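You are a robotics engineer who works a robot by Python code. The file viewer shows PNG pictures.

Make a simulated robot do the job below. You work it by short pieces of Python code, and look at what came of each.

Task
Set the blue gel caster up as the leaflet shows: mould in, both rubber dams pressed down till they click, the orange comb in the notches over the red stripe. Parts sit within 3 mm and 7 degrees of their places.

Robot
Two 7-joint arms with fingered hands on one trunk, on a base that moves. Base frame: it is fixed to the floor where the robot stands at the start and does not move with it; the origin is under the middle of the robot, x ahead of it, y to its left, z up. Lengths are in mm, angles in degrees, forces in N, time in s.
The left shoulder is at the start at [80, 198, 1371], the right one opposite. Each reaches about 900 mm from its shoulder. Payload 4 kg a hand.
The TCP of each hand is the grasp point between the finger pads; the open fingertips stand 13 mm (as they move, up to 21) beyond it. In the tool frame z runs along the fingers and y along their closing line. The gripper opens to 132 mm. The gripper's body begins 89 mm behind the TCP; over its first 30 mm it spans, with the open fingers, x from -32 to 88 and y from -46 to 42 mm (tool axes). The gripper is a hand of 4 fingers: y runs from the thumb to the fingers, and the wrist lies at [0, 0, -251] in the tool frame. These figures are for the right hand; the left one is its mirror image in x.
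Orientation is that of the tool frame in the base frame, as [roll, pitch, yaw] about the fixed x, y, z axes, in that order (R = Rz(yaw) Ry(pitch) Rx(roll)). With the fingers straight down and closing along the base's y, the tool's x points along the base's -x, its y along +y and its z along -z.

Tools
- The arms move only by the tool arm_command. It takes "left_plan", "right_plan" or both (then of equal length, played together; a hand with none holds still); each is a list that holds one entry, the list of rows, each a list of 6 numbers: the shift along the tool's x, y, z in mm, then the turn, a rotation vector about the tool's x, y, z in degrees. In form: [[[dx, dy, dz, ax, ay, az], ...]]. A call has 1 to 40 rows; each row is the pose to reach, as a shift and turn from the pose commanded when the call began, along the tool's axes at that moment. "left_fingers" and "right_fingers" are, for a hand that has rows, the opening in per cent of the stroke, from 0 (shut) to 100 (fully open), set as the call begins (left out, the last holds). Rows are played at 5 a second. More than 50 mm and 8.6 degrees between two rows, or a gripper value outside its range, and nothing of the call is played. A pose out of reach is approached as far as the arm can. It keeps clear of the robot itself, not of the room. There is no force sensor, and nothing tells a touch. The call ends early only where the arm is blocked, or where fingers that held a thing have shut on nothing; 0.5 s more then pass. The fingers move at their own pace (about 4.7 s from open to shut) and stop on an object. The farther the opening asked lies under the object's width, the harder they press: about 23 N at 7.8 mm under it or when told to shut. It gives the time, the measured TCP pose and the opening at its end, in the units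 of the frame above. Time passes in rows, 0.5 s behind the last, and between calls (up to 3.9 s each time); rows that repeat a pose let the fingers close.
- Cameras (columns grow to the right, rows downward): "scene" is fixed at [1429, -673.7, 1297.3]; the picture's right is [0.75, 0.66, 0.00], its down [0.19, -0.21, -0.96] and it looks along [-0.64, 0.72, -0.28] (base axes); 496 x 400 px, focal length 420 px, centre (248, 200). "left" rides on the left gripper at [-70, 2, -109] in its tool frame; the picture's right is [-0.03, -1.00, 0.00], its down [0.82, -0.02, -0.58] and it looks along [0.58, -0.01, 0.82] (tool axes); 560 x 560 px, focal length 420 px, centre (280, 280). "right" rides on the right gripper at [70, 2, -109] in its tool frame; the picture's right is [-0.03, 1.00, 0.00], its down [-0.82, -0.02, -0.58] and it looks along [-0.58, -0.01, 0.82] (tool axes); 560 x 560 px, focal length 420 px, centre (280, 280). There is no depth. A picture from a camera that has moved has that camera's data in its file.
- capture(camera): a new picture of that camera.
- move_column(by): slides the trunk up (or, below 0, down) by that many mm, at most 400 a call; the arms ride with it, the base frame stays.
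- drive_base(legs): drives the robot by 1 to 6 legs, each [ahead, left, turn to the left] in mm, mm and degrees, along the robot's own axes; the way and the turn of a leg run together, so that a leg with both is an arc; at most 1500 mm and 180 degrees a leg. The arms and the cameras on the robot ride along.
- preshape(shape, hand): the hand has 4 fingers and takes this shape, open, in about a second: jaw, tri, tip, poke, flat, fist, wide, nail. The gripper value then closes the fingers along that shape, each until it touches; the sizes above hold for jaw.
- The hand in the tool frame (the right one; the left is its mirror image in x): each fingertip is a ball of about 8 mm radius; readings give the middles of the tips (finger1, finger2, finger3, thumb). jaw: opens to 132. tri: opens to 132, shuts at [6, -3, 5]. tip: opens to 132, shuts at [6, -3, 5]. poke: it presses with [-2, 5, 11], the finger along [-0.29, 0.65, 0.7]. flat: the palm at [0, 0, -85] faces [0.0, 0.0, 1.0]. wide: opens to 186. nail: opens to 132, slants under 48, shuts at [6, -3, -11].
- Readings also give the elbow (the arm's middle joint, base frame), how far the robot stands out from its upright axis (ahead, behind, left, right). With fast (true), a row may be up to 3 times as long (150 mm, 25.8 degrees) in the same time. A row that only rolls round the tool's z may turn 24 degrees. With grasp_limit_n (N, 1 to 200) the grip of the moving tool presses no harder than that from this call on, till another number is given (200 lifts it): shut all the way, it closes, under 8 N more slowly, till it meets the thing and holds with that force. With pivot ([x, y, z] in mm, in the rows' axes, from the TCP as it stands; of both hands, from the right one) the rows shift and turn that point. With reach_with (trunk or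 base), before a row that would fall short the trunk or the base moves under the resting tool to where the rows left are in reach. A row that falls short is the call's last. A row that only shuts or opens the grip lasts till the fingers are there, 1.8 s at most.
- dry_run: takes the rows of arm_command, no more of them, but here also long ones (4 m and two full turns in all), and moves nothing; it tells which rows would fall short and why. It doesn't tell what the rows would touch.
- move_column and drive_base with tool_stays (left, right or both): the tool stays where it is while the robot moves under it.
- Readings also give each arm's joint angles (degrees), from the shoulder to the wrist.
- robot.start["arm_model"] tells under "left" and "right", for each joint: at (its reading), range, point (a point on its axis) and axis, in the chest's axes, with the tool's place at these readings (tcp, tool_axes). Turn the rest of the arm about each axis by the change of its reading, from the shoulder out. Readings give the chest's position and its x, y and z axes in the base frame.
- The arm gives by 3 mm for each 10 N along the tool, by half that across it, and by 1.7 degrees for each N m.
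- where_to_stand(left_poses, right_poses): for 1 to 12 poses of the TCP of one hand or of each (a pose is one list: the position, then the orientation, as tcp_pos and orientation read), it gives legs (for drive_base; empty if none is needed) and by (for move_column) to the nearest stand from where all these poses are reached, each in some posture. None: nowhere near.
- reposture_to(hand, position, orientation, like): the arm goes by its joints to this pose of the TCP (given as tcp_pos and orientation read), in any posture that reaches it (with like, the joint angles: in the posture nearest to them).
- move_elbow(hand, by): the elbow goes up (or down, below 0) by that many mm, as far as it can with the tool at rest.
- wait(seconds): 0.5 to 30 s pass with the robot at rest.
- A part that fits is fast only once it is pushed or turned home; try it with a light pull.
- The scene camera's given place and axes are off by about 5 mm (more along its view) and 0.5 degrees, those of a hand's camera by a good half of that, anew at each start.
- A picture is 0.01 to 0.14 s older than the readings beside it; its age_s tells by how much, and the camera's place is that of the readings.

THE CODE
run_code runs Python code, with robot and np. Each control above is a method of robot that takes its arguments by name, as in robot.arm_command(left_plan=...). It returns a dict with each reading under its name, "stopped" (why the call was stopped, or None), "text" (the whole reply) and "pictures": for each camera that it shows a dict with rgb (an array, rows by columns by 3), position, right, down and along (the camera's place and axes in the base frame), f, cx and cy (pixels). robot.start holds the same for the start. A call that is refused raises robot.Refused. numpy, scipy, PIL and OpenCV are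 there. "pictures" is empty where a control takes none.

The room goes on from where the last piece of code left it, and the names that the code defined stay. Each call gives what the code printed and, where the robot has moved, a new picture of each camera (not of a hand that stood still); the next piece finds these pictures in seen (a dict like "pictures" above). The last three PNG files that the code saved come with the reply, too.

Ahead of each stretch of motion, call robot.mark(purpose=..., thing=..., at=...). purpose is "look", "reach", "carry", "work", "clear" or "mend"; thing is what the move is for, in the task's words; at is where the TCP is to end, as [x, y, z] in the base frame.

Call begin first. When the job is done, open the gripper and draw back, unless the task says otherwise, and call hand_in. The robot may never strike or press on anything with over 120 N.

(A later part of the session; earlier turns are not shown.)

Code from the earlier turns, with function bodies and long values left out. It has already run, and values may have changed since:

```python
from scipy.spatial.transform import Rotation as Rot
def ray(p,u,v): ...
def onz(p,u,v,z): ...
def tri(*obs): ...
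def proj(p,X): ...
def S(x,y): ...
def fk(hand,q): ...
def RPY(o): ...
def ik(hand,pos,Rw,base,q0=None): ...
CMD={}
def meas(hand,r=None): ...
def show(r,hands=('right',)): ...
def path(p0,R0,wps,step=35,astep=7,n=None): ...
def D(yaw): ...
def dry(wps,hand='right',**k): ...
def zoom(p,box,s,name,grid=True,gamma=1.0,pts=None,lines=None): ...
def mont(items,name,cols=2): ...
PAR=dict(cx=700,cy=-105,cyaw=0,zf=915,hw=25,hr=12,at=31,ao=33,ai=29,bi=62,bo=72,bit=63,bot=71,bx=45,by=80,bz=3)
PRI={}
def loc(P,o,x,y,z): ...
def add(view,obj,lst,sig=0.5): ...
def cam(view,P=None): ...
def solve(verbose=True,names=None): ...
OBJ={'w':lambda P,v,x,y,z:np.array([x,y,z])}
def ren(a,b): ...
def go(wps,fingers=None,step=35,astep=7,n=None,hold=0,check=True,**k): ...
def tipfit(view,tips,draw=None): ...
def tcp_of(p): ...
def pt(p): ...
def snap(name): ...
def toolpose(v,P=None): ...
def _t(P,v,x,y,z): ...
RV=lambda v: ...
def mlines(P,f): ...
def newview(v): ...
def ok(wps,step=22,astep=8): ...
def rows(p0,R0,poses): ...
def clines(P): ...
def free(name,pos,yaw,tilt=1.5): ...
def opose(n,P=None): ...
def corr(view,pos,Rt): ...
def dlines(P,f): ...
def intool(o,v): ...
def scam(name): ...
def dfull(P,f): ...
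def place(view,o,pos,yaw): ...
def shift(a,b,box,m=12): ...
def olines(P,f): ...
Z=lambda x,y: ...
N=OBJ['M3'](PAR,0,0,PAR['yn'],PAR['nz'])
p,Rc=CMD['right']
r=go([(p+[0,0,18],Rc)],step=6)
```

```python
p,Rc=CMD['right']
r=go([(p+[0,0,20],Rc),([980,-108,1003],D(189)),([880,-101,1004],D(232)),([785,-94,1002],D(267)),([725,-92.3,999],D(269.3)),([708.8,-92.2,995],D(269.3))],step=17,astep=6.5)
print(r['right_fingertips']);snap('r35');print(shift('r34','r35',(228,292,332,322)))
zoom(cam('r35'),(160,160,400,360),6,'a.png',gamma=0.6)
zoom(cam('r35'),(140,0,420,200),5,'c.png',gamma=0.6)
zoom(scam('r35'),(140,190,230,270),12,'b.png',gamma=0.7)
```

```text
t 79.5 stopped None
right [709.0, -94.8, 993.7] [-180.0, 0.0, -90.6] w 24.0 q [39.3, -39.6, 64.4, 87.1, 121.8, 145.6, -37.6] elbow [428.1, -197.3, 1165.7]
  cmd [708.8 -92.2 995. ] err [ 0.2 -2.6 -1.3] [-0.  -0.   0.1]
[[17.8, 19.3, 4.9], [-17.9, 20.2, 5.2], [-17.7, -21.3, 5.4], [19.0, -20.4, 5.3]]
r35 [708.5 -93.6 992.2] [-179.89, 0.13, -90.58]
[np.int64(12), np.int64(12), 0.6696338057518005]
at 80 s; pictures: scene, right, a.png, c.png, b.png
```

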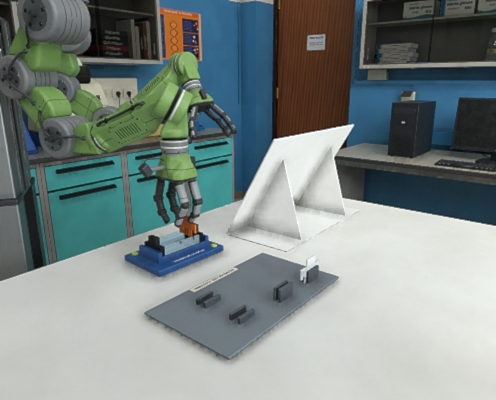

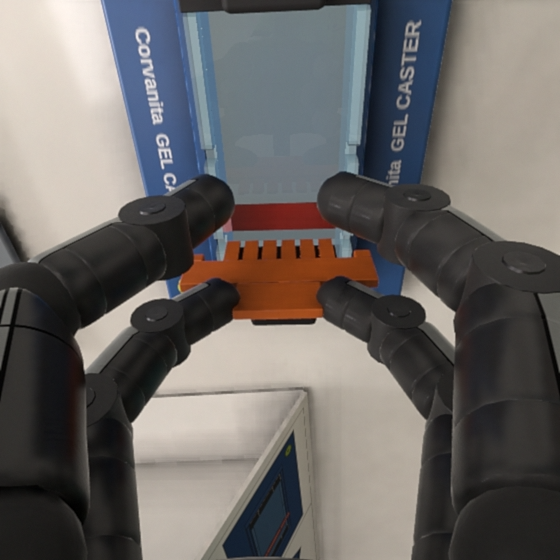

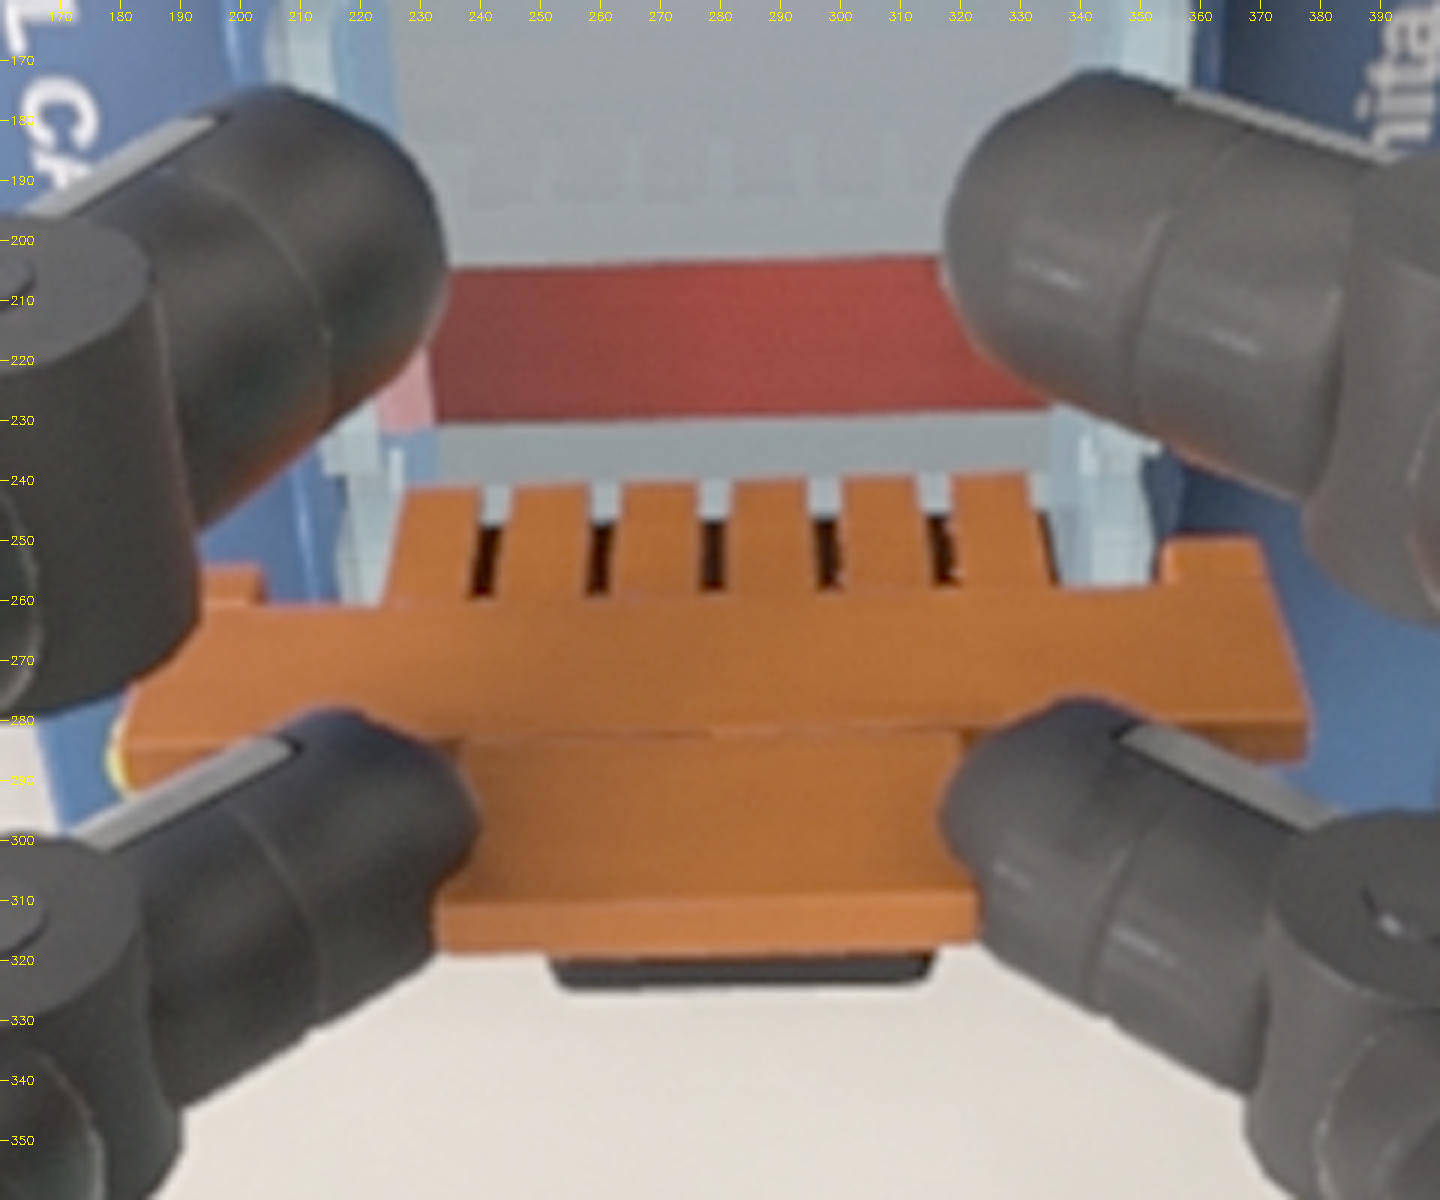

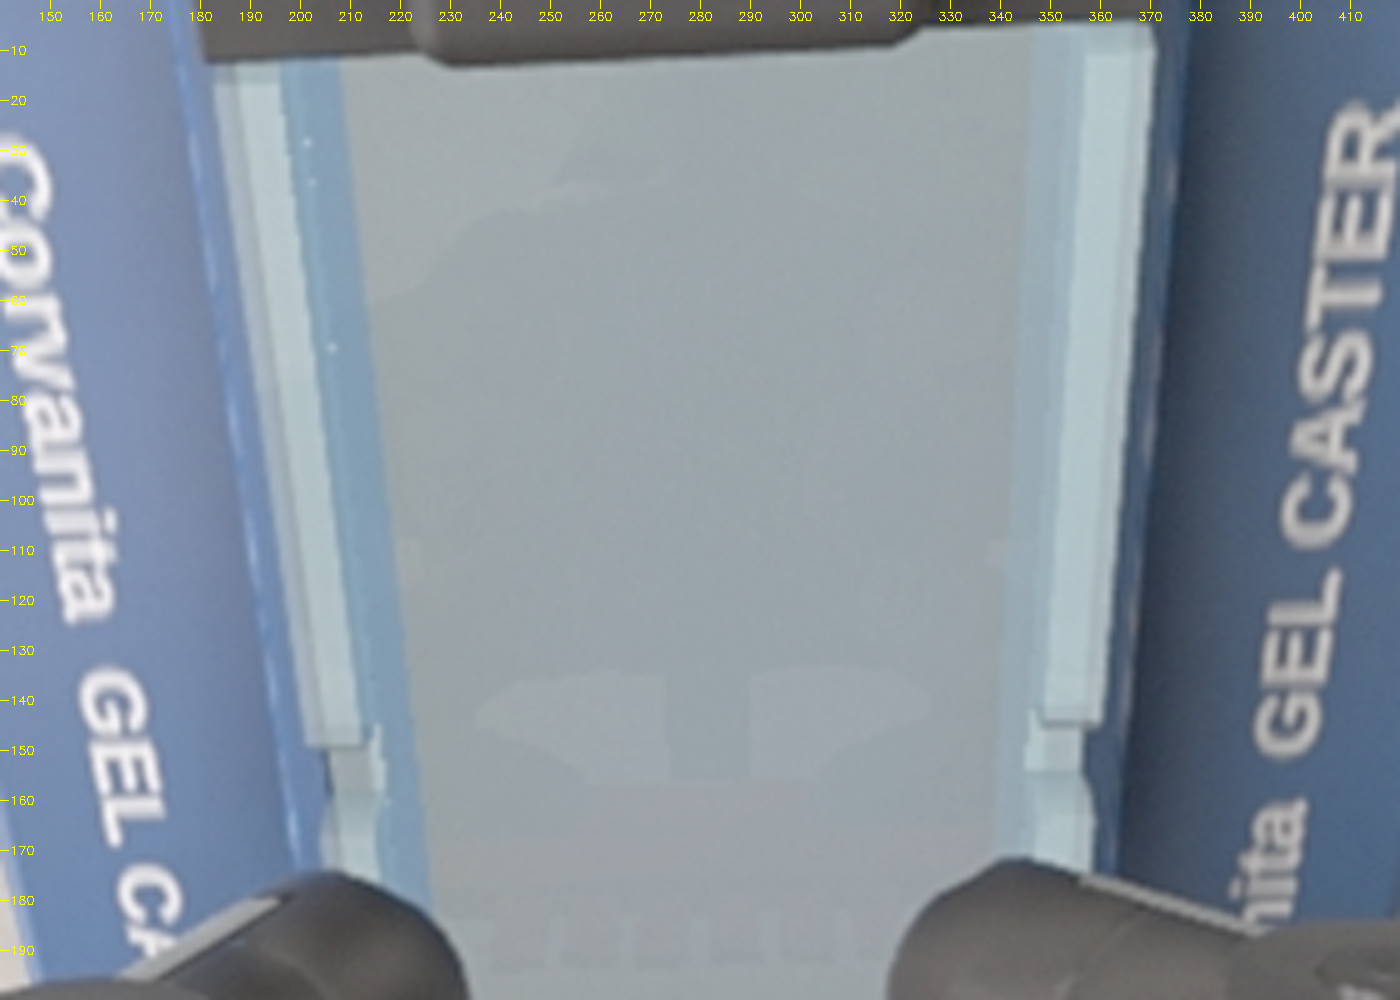

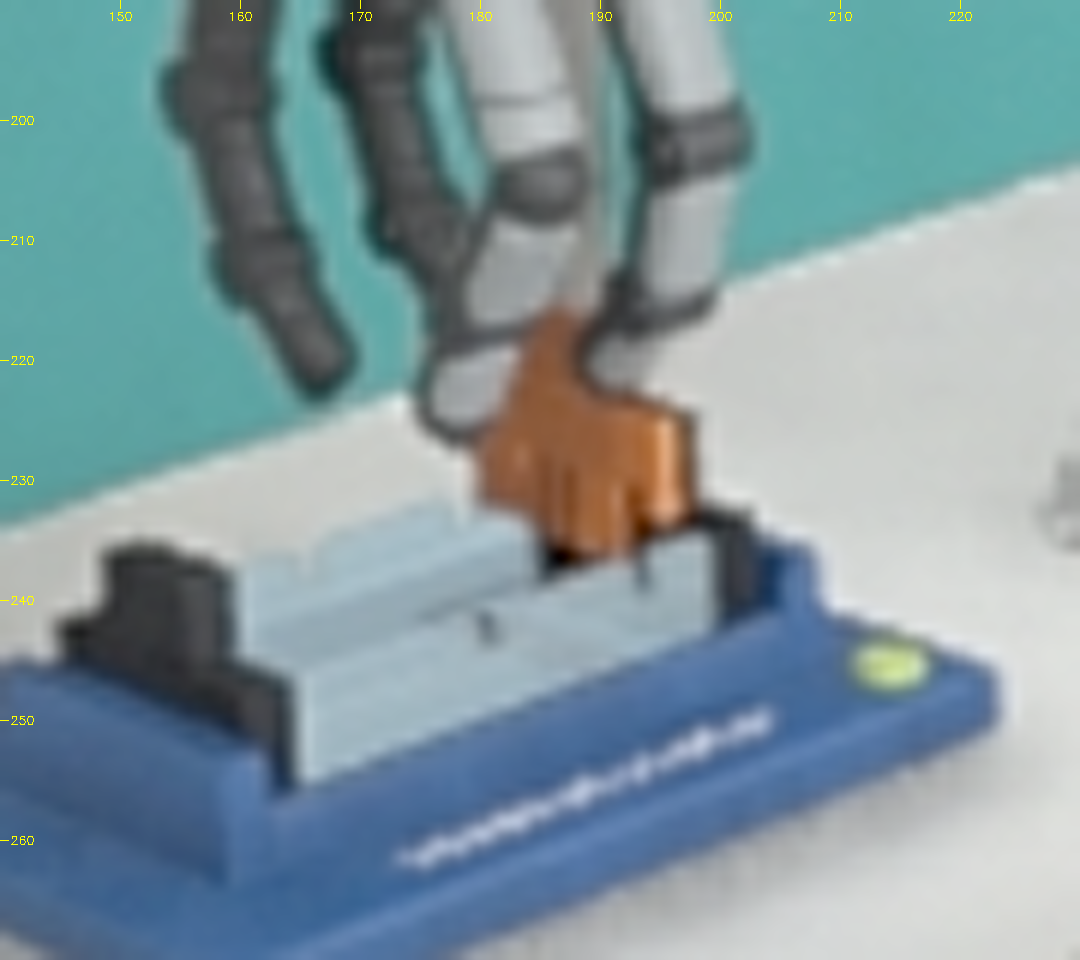

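```python
newview('r35');free('oc',[708,-75,947],89.5,5);PAR.update(oz0=0);PRI['oz0']=(-0.7,1)
Z=lambda x,y:(160+x/6,160+y/6);Z2=lambda x,y:(140+x/5,y/5)
CPX=[('-ot,-otw,oh',*Z(433,904)),('-ot,otw,oh',*Z(978,893)),('ot,-otw,oh',*Z(439,954)),('ot,otw,oh',*Z(977,943)),('-ot,-ow,osh',*Z(121,746)),('-ot,ow,osh',*Z(1312,720)),('ot,ow,osh',*Z(1306,763)),('-ot,ow,ohk',*Z(1257,536)),('-ot,ohi,ohk',*Z(1164,539)),('-ot,-ohi,ohk',*Z(260,565)),('-ot,-ohj,ob',*Z(266,605)),('-ot,ohj,ob',*Z(1160,585)),('-ot,-otb,oz0',*Z(402,488)),('-ot,otb,oz0',*Z(1028,471))]
add('r35','oc',CPX)
add('s','oc',[('ot,-ow,osh',198.2,224.4)],0.5)
add('r35','M3',[('-mi,ys1,mf',*Z(436,424)),('mi,ys1,mf',*Z(1052,408)),('-mw,yn+nwt,mh',*Z(327,473)),('mw,yn+nwt,mh',*Z(1160,454)),('-mw,mlt,mh',*Z2(214,84)),('mw,mlt,mh',*Z2(1156,48))])
solve(names=['M3x','M3y','M3z','M3yaw','Kx','Ky','ocx','ocy','ocz','ocyaw','oca','ocb','oz0','yn','nw','nz','ob','ohj','mw']);intool('oc','r35')
def combseat(h): return OBJ['M3'](PAR,0,0,PAR['yn'],PAR['nz']-PAR['ob']+h)
print('seat',combseat(0))
t=place('r35','oc',combseat(15),PAR['M3yaw']-90);print(t[0]-CMD['right'][0],Rot.from_matrix(t[1]@CMD['right'][1].T).as_rotvec(degrees=True))
```

```text
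mw=29.00±0.1 ob=15.42±0.6 yn=-33.98±0.1 nw=2.77±0.2 nz=20.03±0.5 Kx=707.58±0.6 Ky=-107.71±0.5 M3x=706.99±0.6 M3y=-108.00±0.5 M3z=918.28±0.9 M3yaw=179.78±0.1 ohj=29.13±0.1 ocx=708.97±0.6 ocy=-75.35±0.7 ocz=947.34±0.9 ocyaw=90.03±0.2 oca=-0.24±0.4 ocb=0.23±0.2 oz0=0.66±0.7
rms 0.6130817747037929
  out r12 da 0,-dtw,dH [1.7 0.1]
  out r24 C -at,bot,zf+hw [-2.   0.2]
  out r29 o -ot,ohj,zm+ob [-1.4 -0.4]
  out s oc ot,-ow,osh [-1.9  0.4]
tool [708.9 -94.2 992.8] [-179.9    0.1  -90.6] | obj origin in tool [-18.8   0.2  45.5] up [-0.4 -0.4] yaw 89.4
seat [707.1 -74.  922.8]
[-2.1  1.2 -9.6] [ 0.2 -0.2 -0.3]
at 80 s; pictures: none, as the robot has not moved
```

```python
r=go([t],step=4)
snap('r36')
zoom(cam('r36'),(160,160,400,360),6,'a.png',gamma=0.6)
zoom(cam('r36'),(140,0,420,200),5,'c.png',gamma=0.6)
zoom(scam('r36'),(140,190,230,270),12,'b.png',gamma=0.7)
```

```text
t 80.5 stopped None
right [705.4, -92.2, 985.4] [-179.5, 0.3, -91.1] w 23.3 q [38.9, -39.0, 61.5, 88.7, 123.7, 143.4, -34.9] elbow [423.4, -199.2, 1162.7]
  cmd [706.7 -91.  985.4] err [-1.3 -1.2 -0. ] [ 0.1 -0.3 -0.1]
r36 [705.8 -92.4 983.8] [-179.71, 0.32, -91.08]
at 81 s; pictures: scene, right, a.png, c.png, b.png
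```

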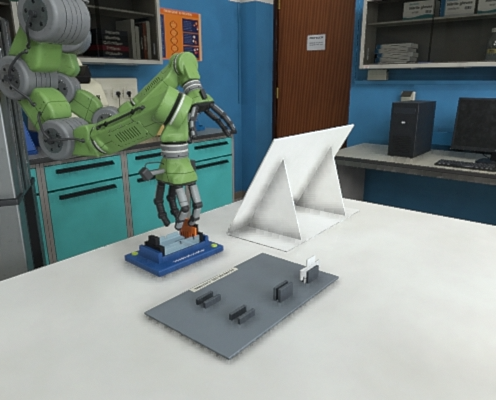

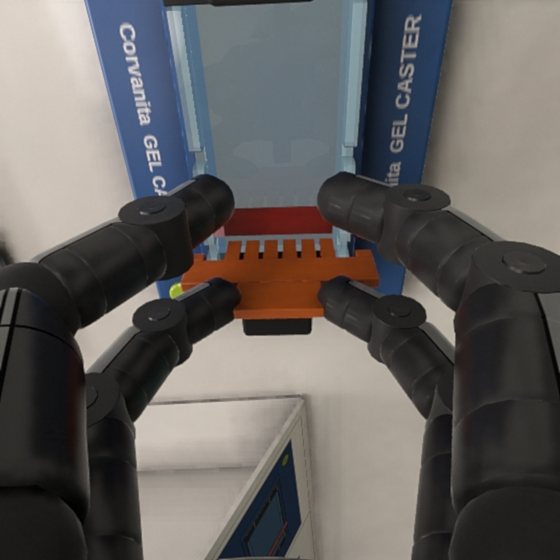

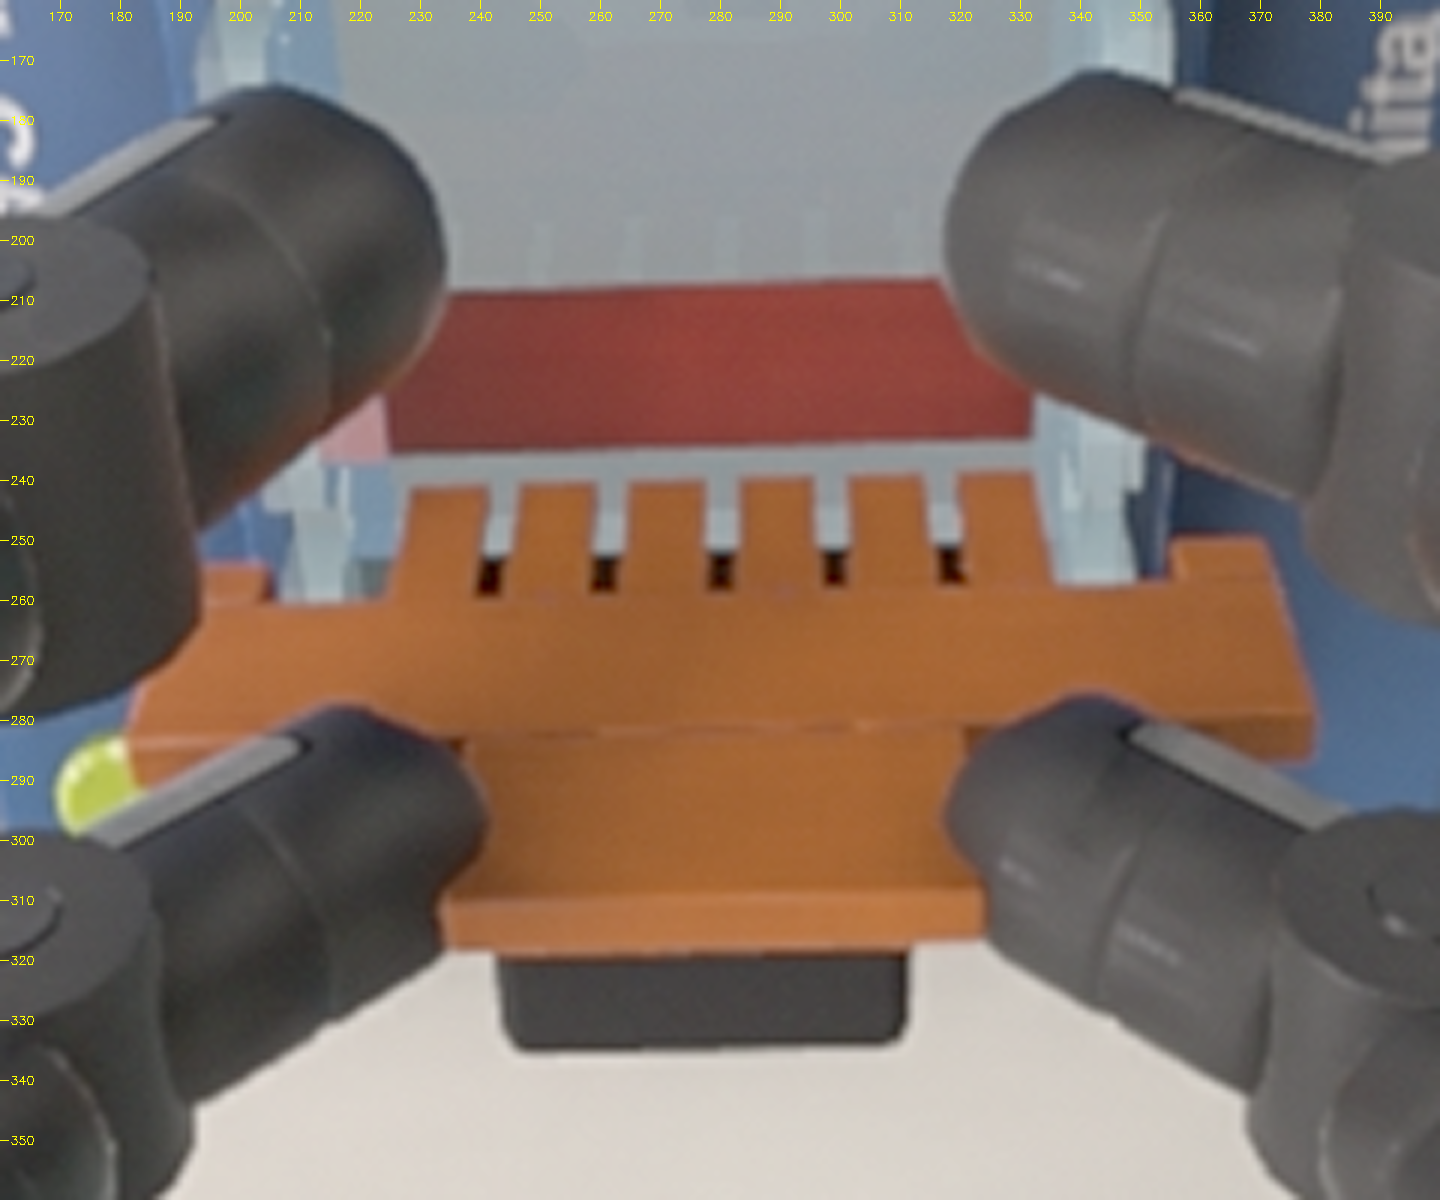

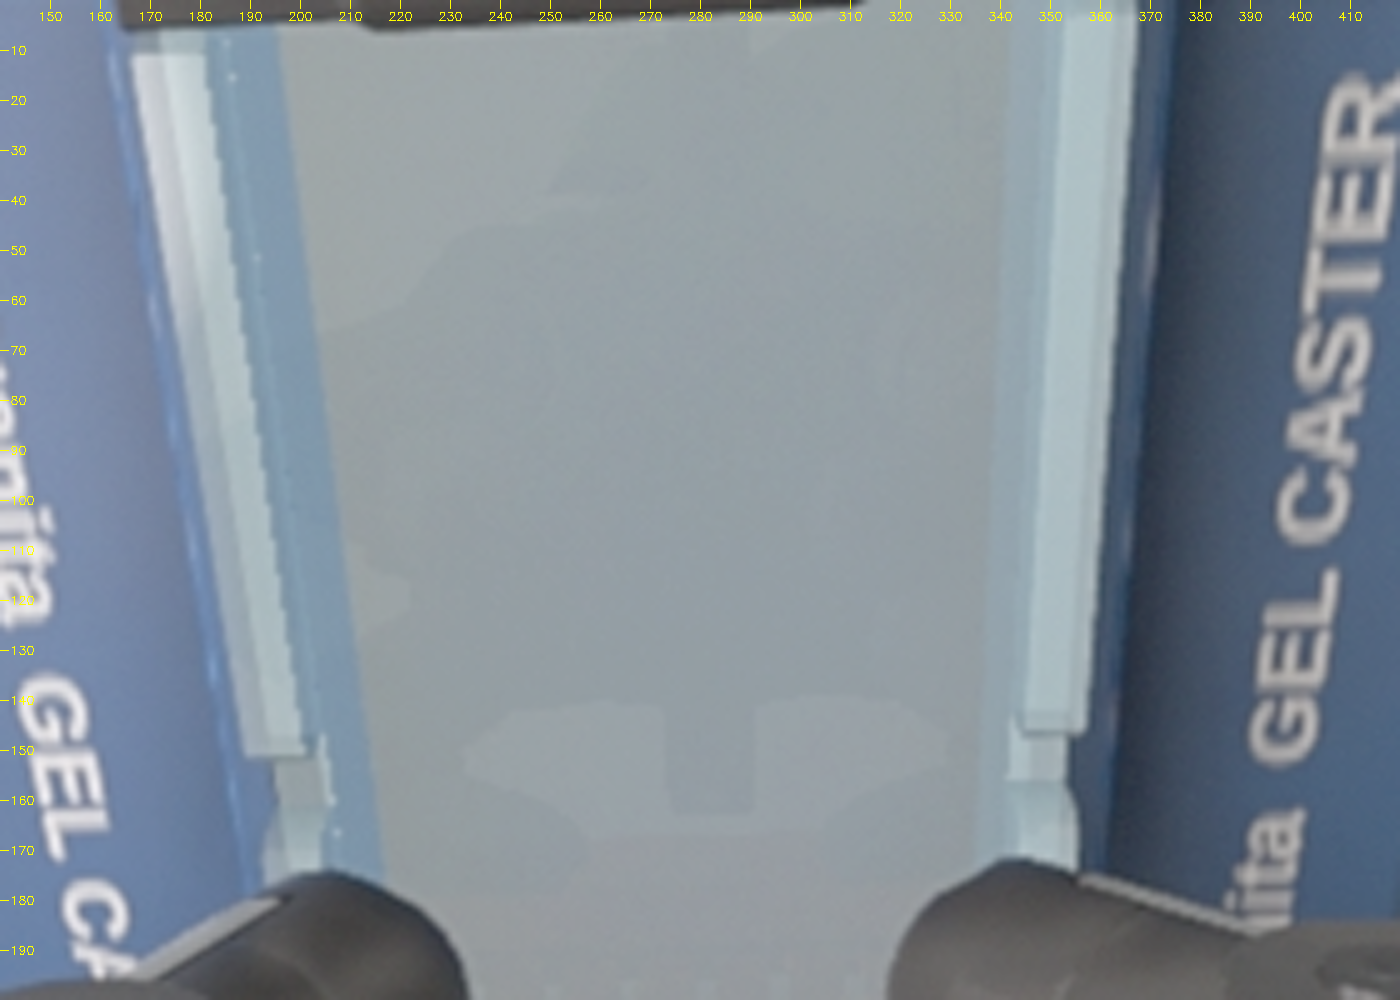

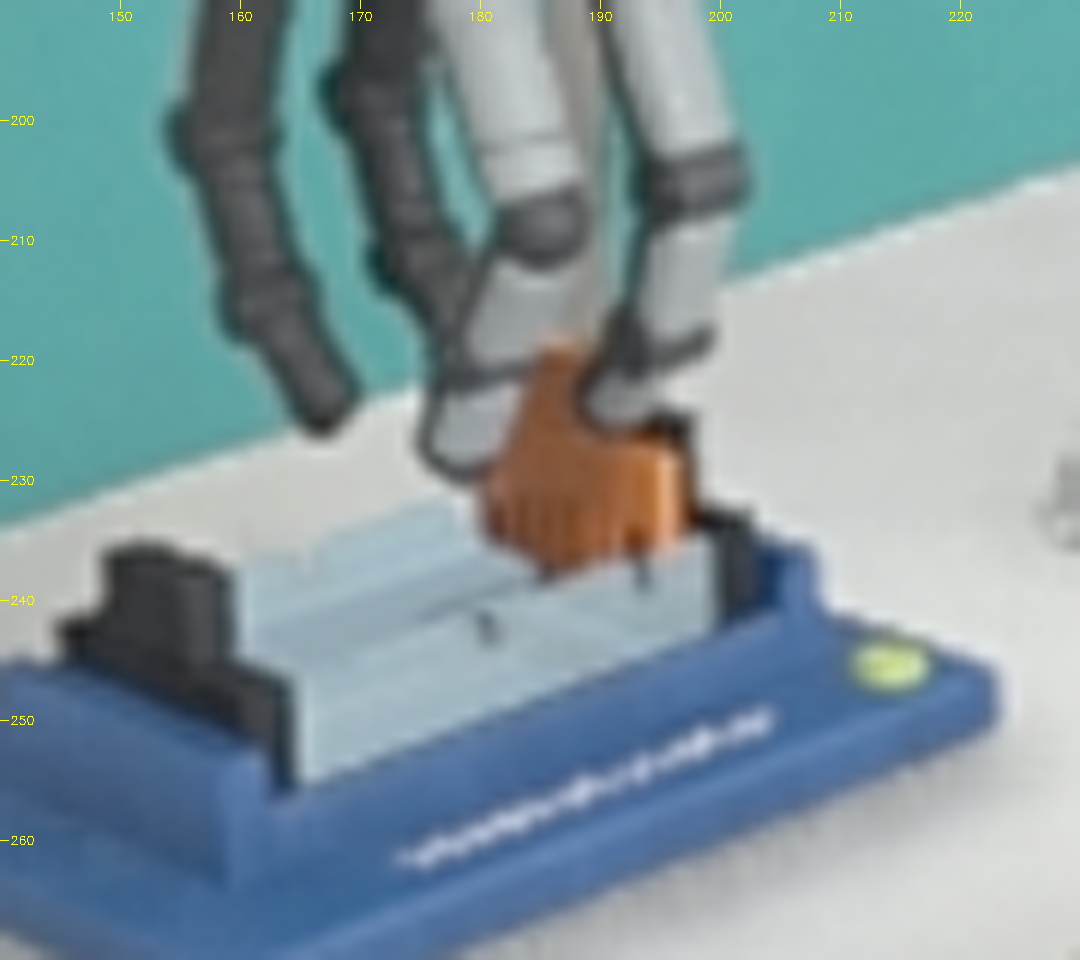

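```python
newview('r36');free('od',[706,-74,938],89.5,5)
add('r36','od',[(e,u+1.0,v-0.2) for e,u,v in CPX])
add('s','od',[('ot,-ow,osh',197,227.6)],0.7)
add('r36','M3',[('-mi,ys1,mf',*Z(389,453)),('mi,ys1,mf',*Z(1032,437)),('-mw,yn+nwt,mh',*Z(266,507)),('mw,yn+nwt,mh',*Z(1142,490)),('-mw,mlt,mh',*Z2(131,56))])
solve(names=['M3x','M3y','M3z','M3yaw','odx','ody','odz','odyaw','oda','odb']);intool('od','r36')
t=place('r36','od',combseat(0),PAR['M3yaw']-90);p,Rc=CMD['right'];dl=combseat(0)-opose('od')[0];print(dl,Rot.from_matrix(t[1]@Rc.T).as_rotvec(degrees=True))
if np.abs(dl[:2]).max()<2.5:
    q=p+dl*[0.8,0.8,1]
    r=go([(q+[0,0,12],Rc),(q+[0,0,-0.5],Rc)],step=3.2)
    print(r['right_fingertips']);snap('r37')
    zoom(cam('r37'),(160,160,400,380),6,'a.png',gamma=0.6)
    zoom(cam('r37'),(130,0,420,200),5,'c.png',gamma=0.6)
    zoom(scam('r37'),(140,190,230,270),12,'b.png',gamma=0.7)
```

```text
M3x=706.98±0.5 M3y=-107.87±0.5 M3z=918.14±0.8 M3yaw=179.66±0.1 odx=706.06±0.5 ody=-73.11±0.6 odz=938.76±0.8 odyaw=89.75±0.2 oda=-0.12±0.4 odb=0.12±0.2
rms 0.6170524630284046
  out r12 da 0,-dtw,dH [1.7 0.1]
  out r24 C -at,bot,zf+hw [-2.   0.2]
  out r29 o -ot,ohj,zm+ob [-1.5 -0.4]
  out s oc ot,-ow,osh [-1.8  0.5]
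tool [706.1 -92.1 984.3] [-179.7    0.3  -90.9] | obj origin in tool [-18.7   0.6  45.6] up [-0.5 -0.4] yaw 89.3
[  1.1  -0.8 -16.1] [ 0.1 -0.1 -0.1]
t 82.2 stopped None
right [706.0, -93.0, 969.9] [-179.7, 0.5, -91.2] w 24.0 q [39.0, -37.3, 57.5, 89.2, 126.6, 139.7, -32.2] elbow [422.1, -200.6, 1153.7]
  cmd [707.6 -91.6 968.8] err [-1.6 -1.4  1.1] [ 0.3 -0.1 -0.2]
[[17.8, 19.3, 4.9], [-17.6, 20.8, 4.6], [-18.0, -20.8, 4.8], [19.0, -20.4, 5.3]]
r37 [707.2 -92.4 967.5] [-179.62, 0.51, -91.08]
at 82 s; pictures: scene, right, a.png, c.png, b.png
```

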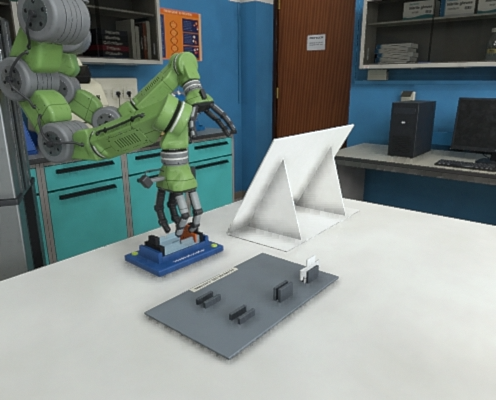

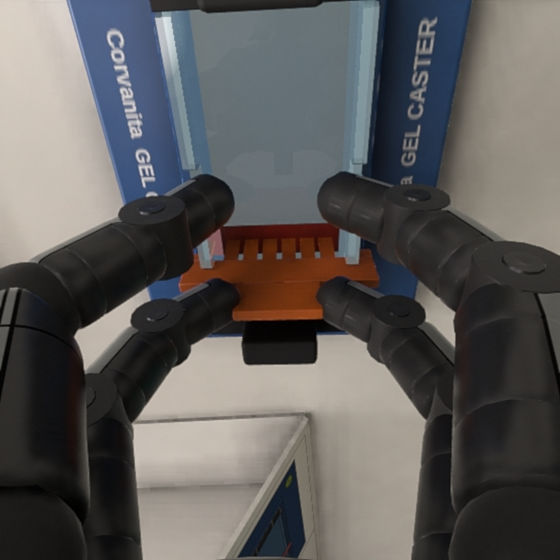

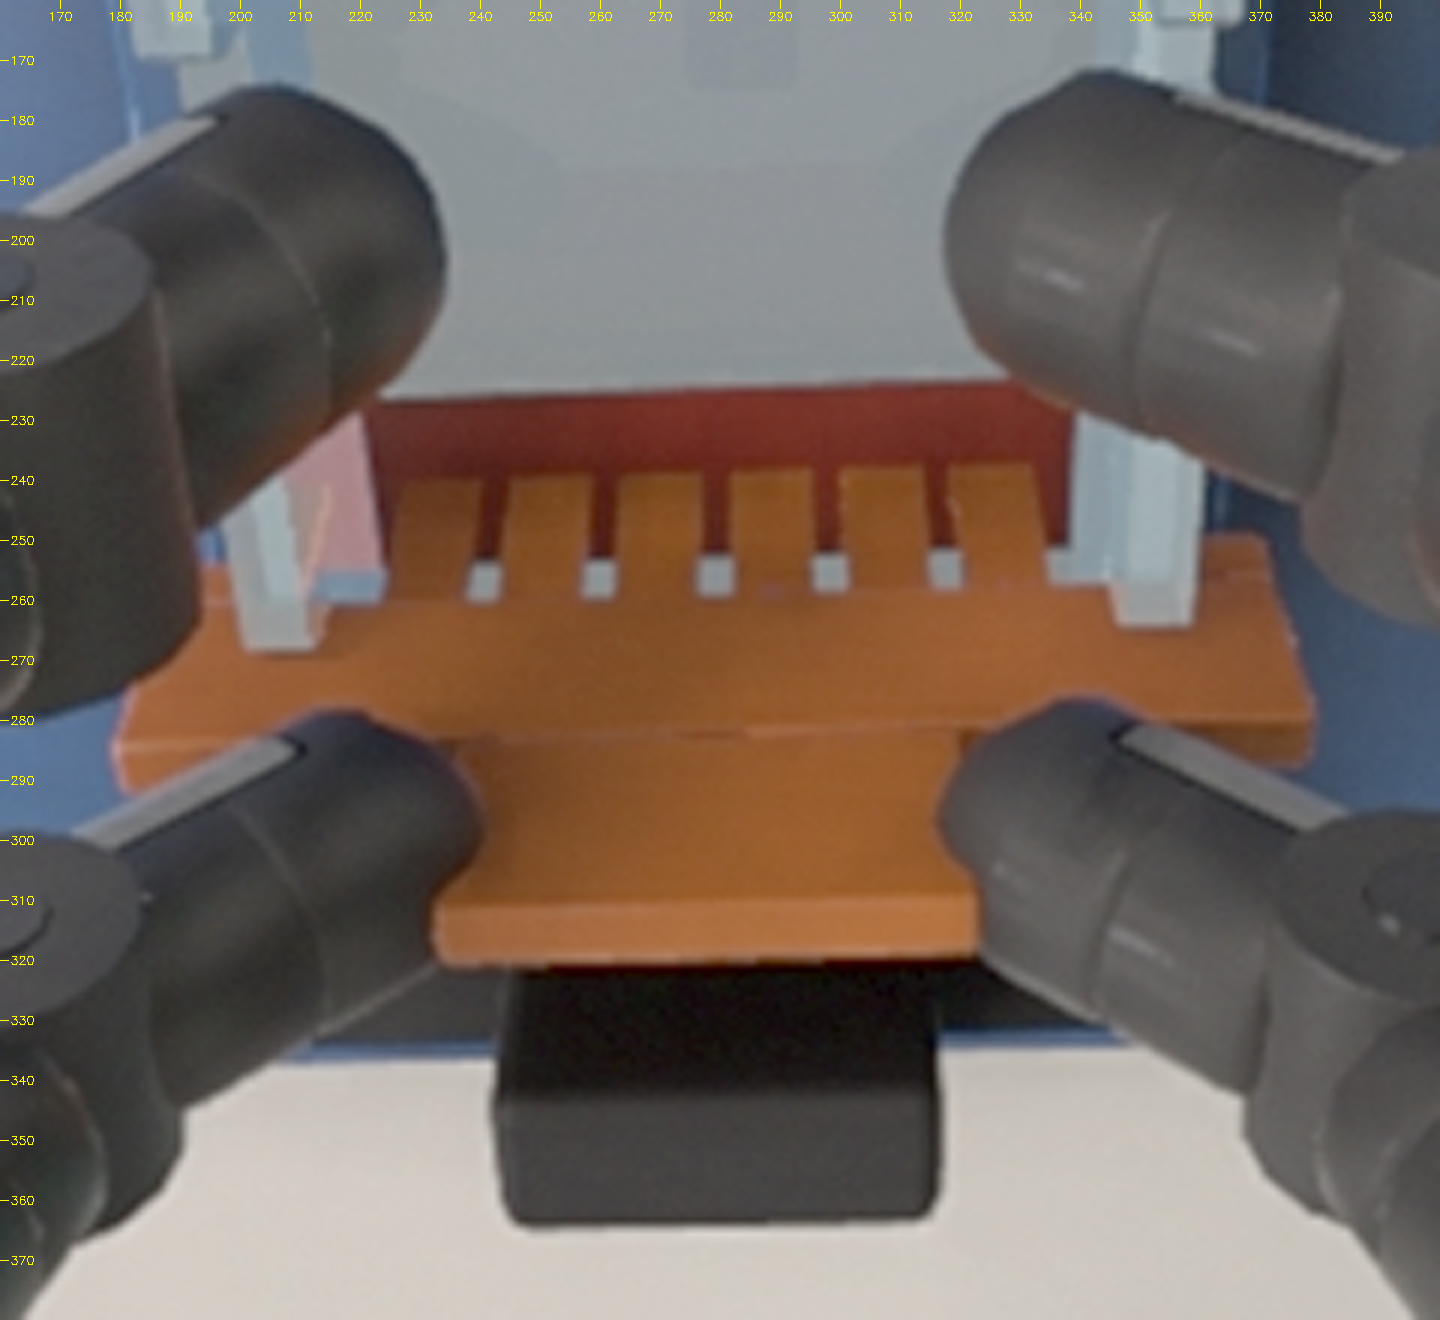

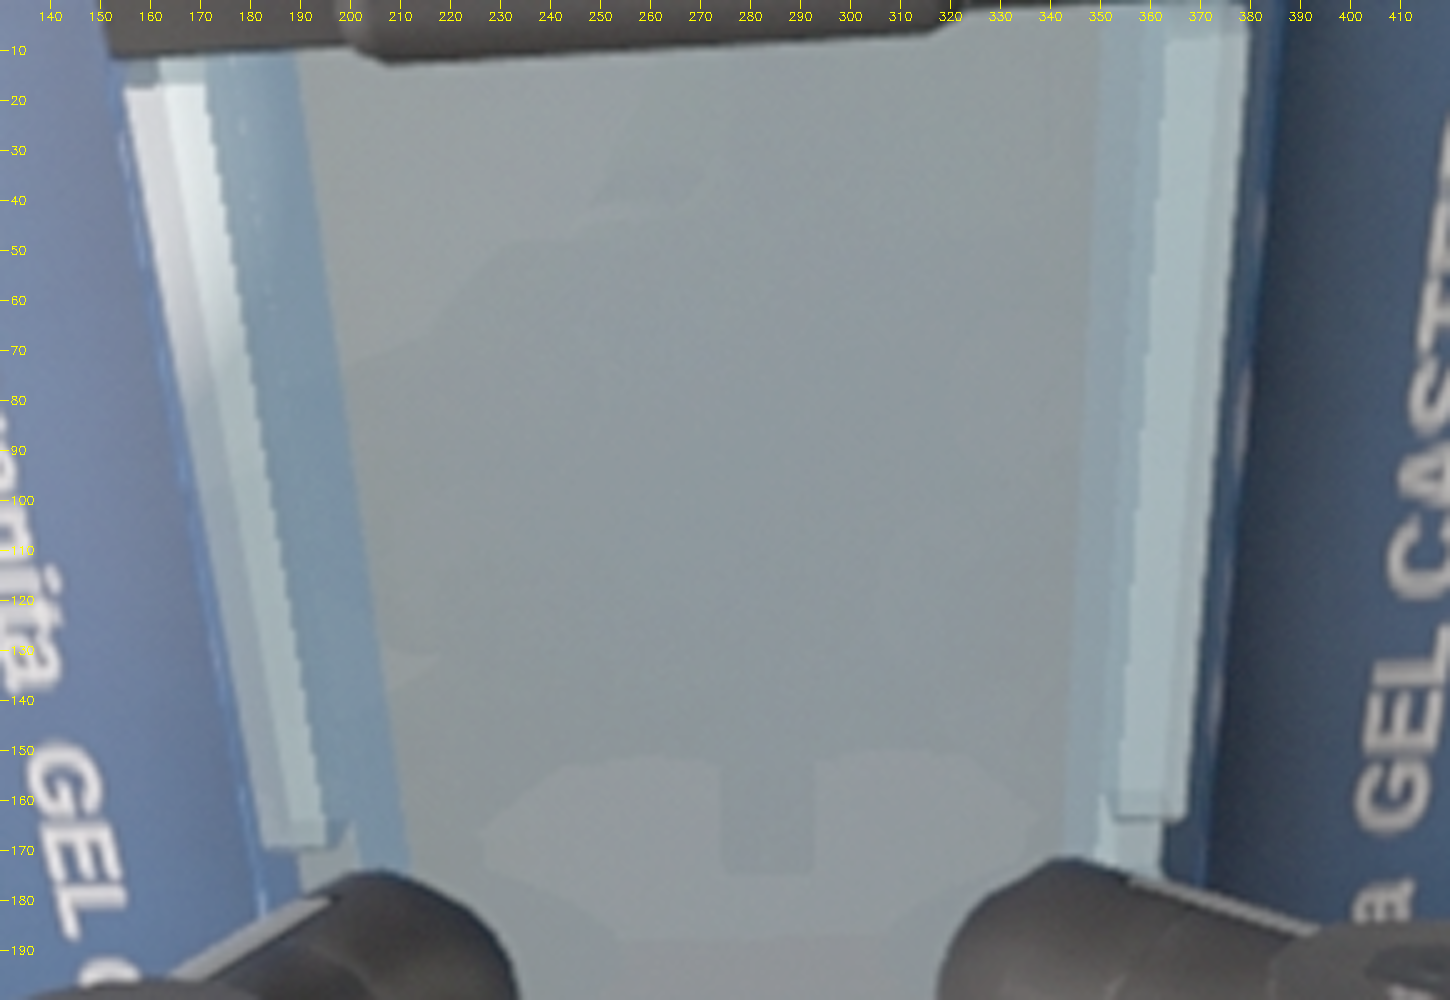

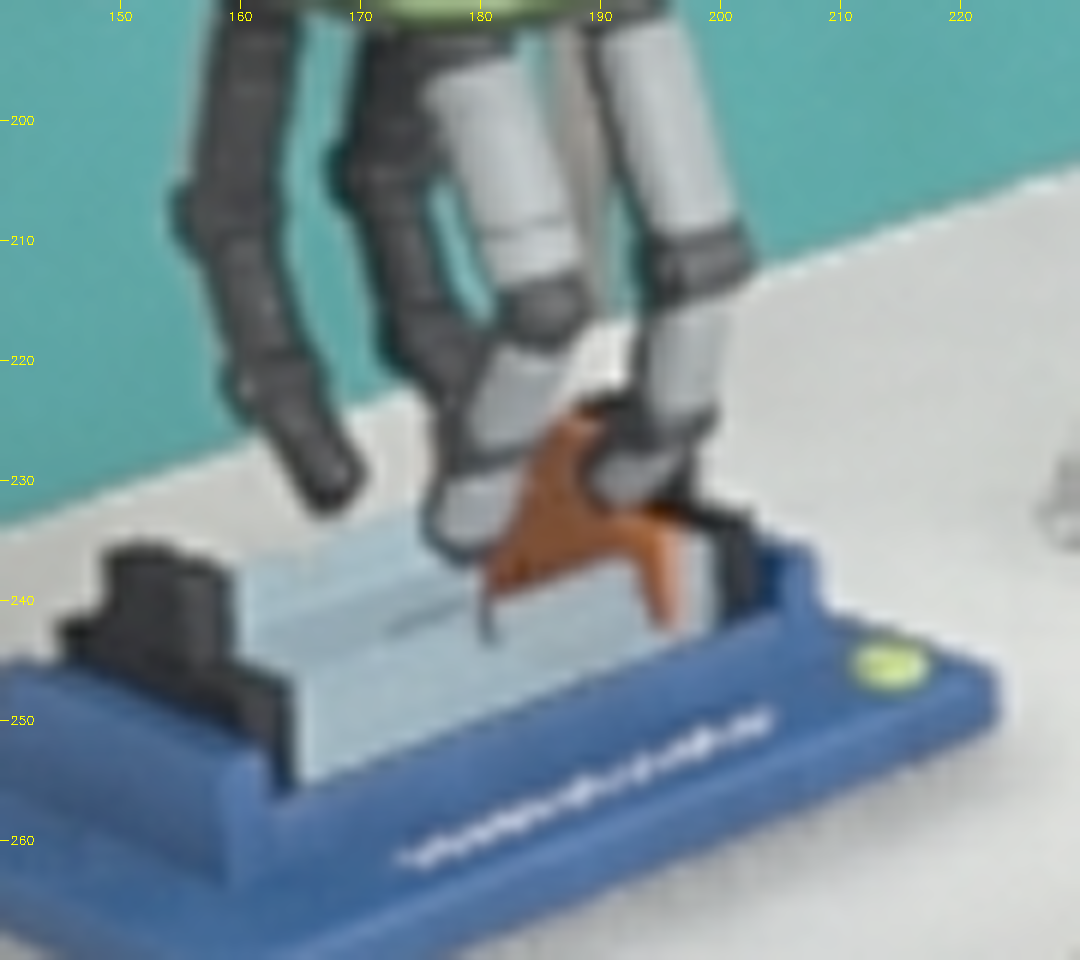

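```python
newview('r37');free('oe',[707,-74,923],89.5,5)
add('r37','oe',[('-ot,-otw,oh',*Z(431,908)),('-ot,otw,oh',*Z(978,895)),('ot,-otw,oh',*Z(438,966)),('ot,otw,oh',*Z(977,953)),('-ot,-ow,osh',*Z(113,748)),('-ot,ow,osh',*Z(1316,721)),('ot,ow,osh',*Z(1309,766)),('-ot,ow,ohk',*Z(1260,533)),('-ot,-otb,oz0',*Z(399,481)),('-ot,otb,oz0',*Z(1031,462))],0.7)
add('r37','M3',[('-mi,ys1,mf',*Z(384,565)),('mi,ys1,mf',*Z(1069,547)),('-mw,yn+nwt,mh',*Z(244,651)),('mw,yn+nwt,mh',*Z(1194,626)),('-mw,mlt,mh',130+124/5,89/5),('mw,mlt,mh',130+1249/5,35/5)])
solve(names=['M3x','M3y','M3z','M3yaw','oex','oey','oez','oeyaw','oea','oeb']);intool('oe','r37');print('off seat',opose('oe')[0]-combseat(0))
```

```text
M3x=707.03±0.5 M3y=-107.87±0.4 M3z=918.01±0.8 M3yaw=179.70±0.1 oex=707.53±0.5 oey=-74.55±0.7 oez=923.77±0.9 oeyaw=89.61±0.3 oea=-0.90±0.5 oeb=0.12±0.3
rms 0.6178392012094968
  out r12 da 0,-dtw,dH [1.7 0.1]
  out r24 C -at,bot,zf+hw [-2.   0.2]
  out r29 o -ot,ohj,zm+ob [-1.5 -0.4]
  out s oc ot,-ow,osh [-1.7  0.5]
tool [707.1 -92.6 968.1] [-179.6    0.5  -91.1] | obj origin in tool [-17.6   0.2  44.5] up [-1.4 -0.5] yaw 89.3
off seat [ 0.3 -0.7  1.2]
at 82 s; pictures: none, as the robot has not moved
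```

```python
robot.mark(purpose="clear",thing="orange comb",at=[707,-93,998])
p,Rc=CMD['right']
r=go([(p,Rc)],fingers=42)
print(r['right_fingertips'])
if r['right_gripper_width']>38:
    r=go([(p+[0,0,28],Rc)],fingers=80,step=10)
snap('r38')
zoom(cam('r38'),(160,160,400,340),6,'a.png',gamma=0.6)
zoom(cam('r38'),(140,0,420,200),5,'c.png',gamma=0.6)
zoom(scam('r38'),(118,200,232,284),12,'b.png',gamma=0.7)
```

```text
t 83.4 stopped None
right [706.0, -92.9, 969.9] [-179.6, 0.5, -91.1] w 54.4 q [39.1, -37.3, 57.5, 89.2, 126.5, 139.8, -32.3] elbow [422.1, -200.6, 1153.7]
  cmd [707.6 -91.6 968.8] err [-1.6 -1.3  1.1] [ 0.3 -0.2 -0.1]
[[17.9, 34.9, 5.0], [-17.5, 34.2, 5.1], [-18.4, -35.5, 4.6], [18.5, -35.9, 4.4]]
t 84.7 stopped None
right [707.2, -92.3, 995.5] [-179.6, 0.4, -91.1] w 105.0 q [39.1, -39.9, 64.1, 88.2, 121.8, 145.9, -37.0] elbow [424.4, -195.4, 1167.7]
  cmd [707.6 -91.6 996.8] err [-0.4 -0.7 -1.3] [ 0.2 -0.2 -0.1]
r38 [707.1 -93.  994.1] [-179.54, 0.4, -91.09]
at 85 s; pictures: scene, right, a.png, c.png, b.png
```

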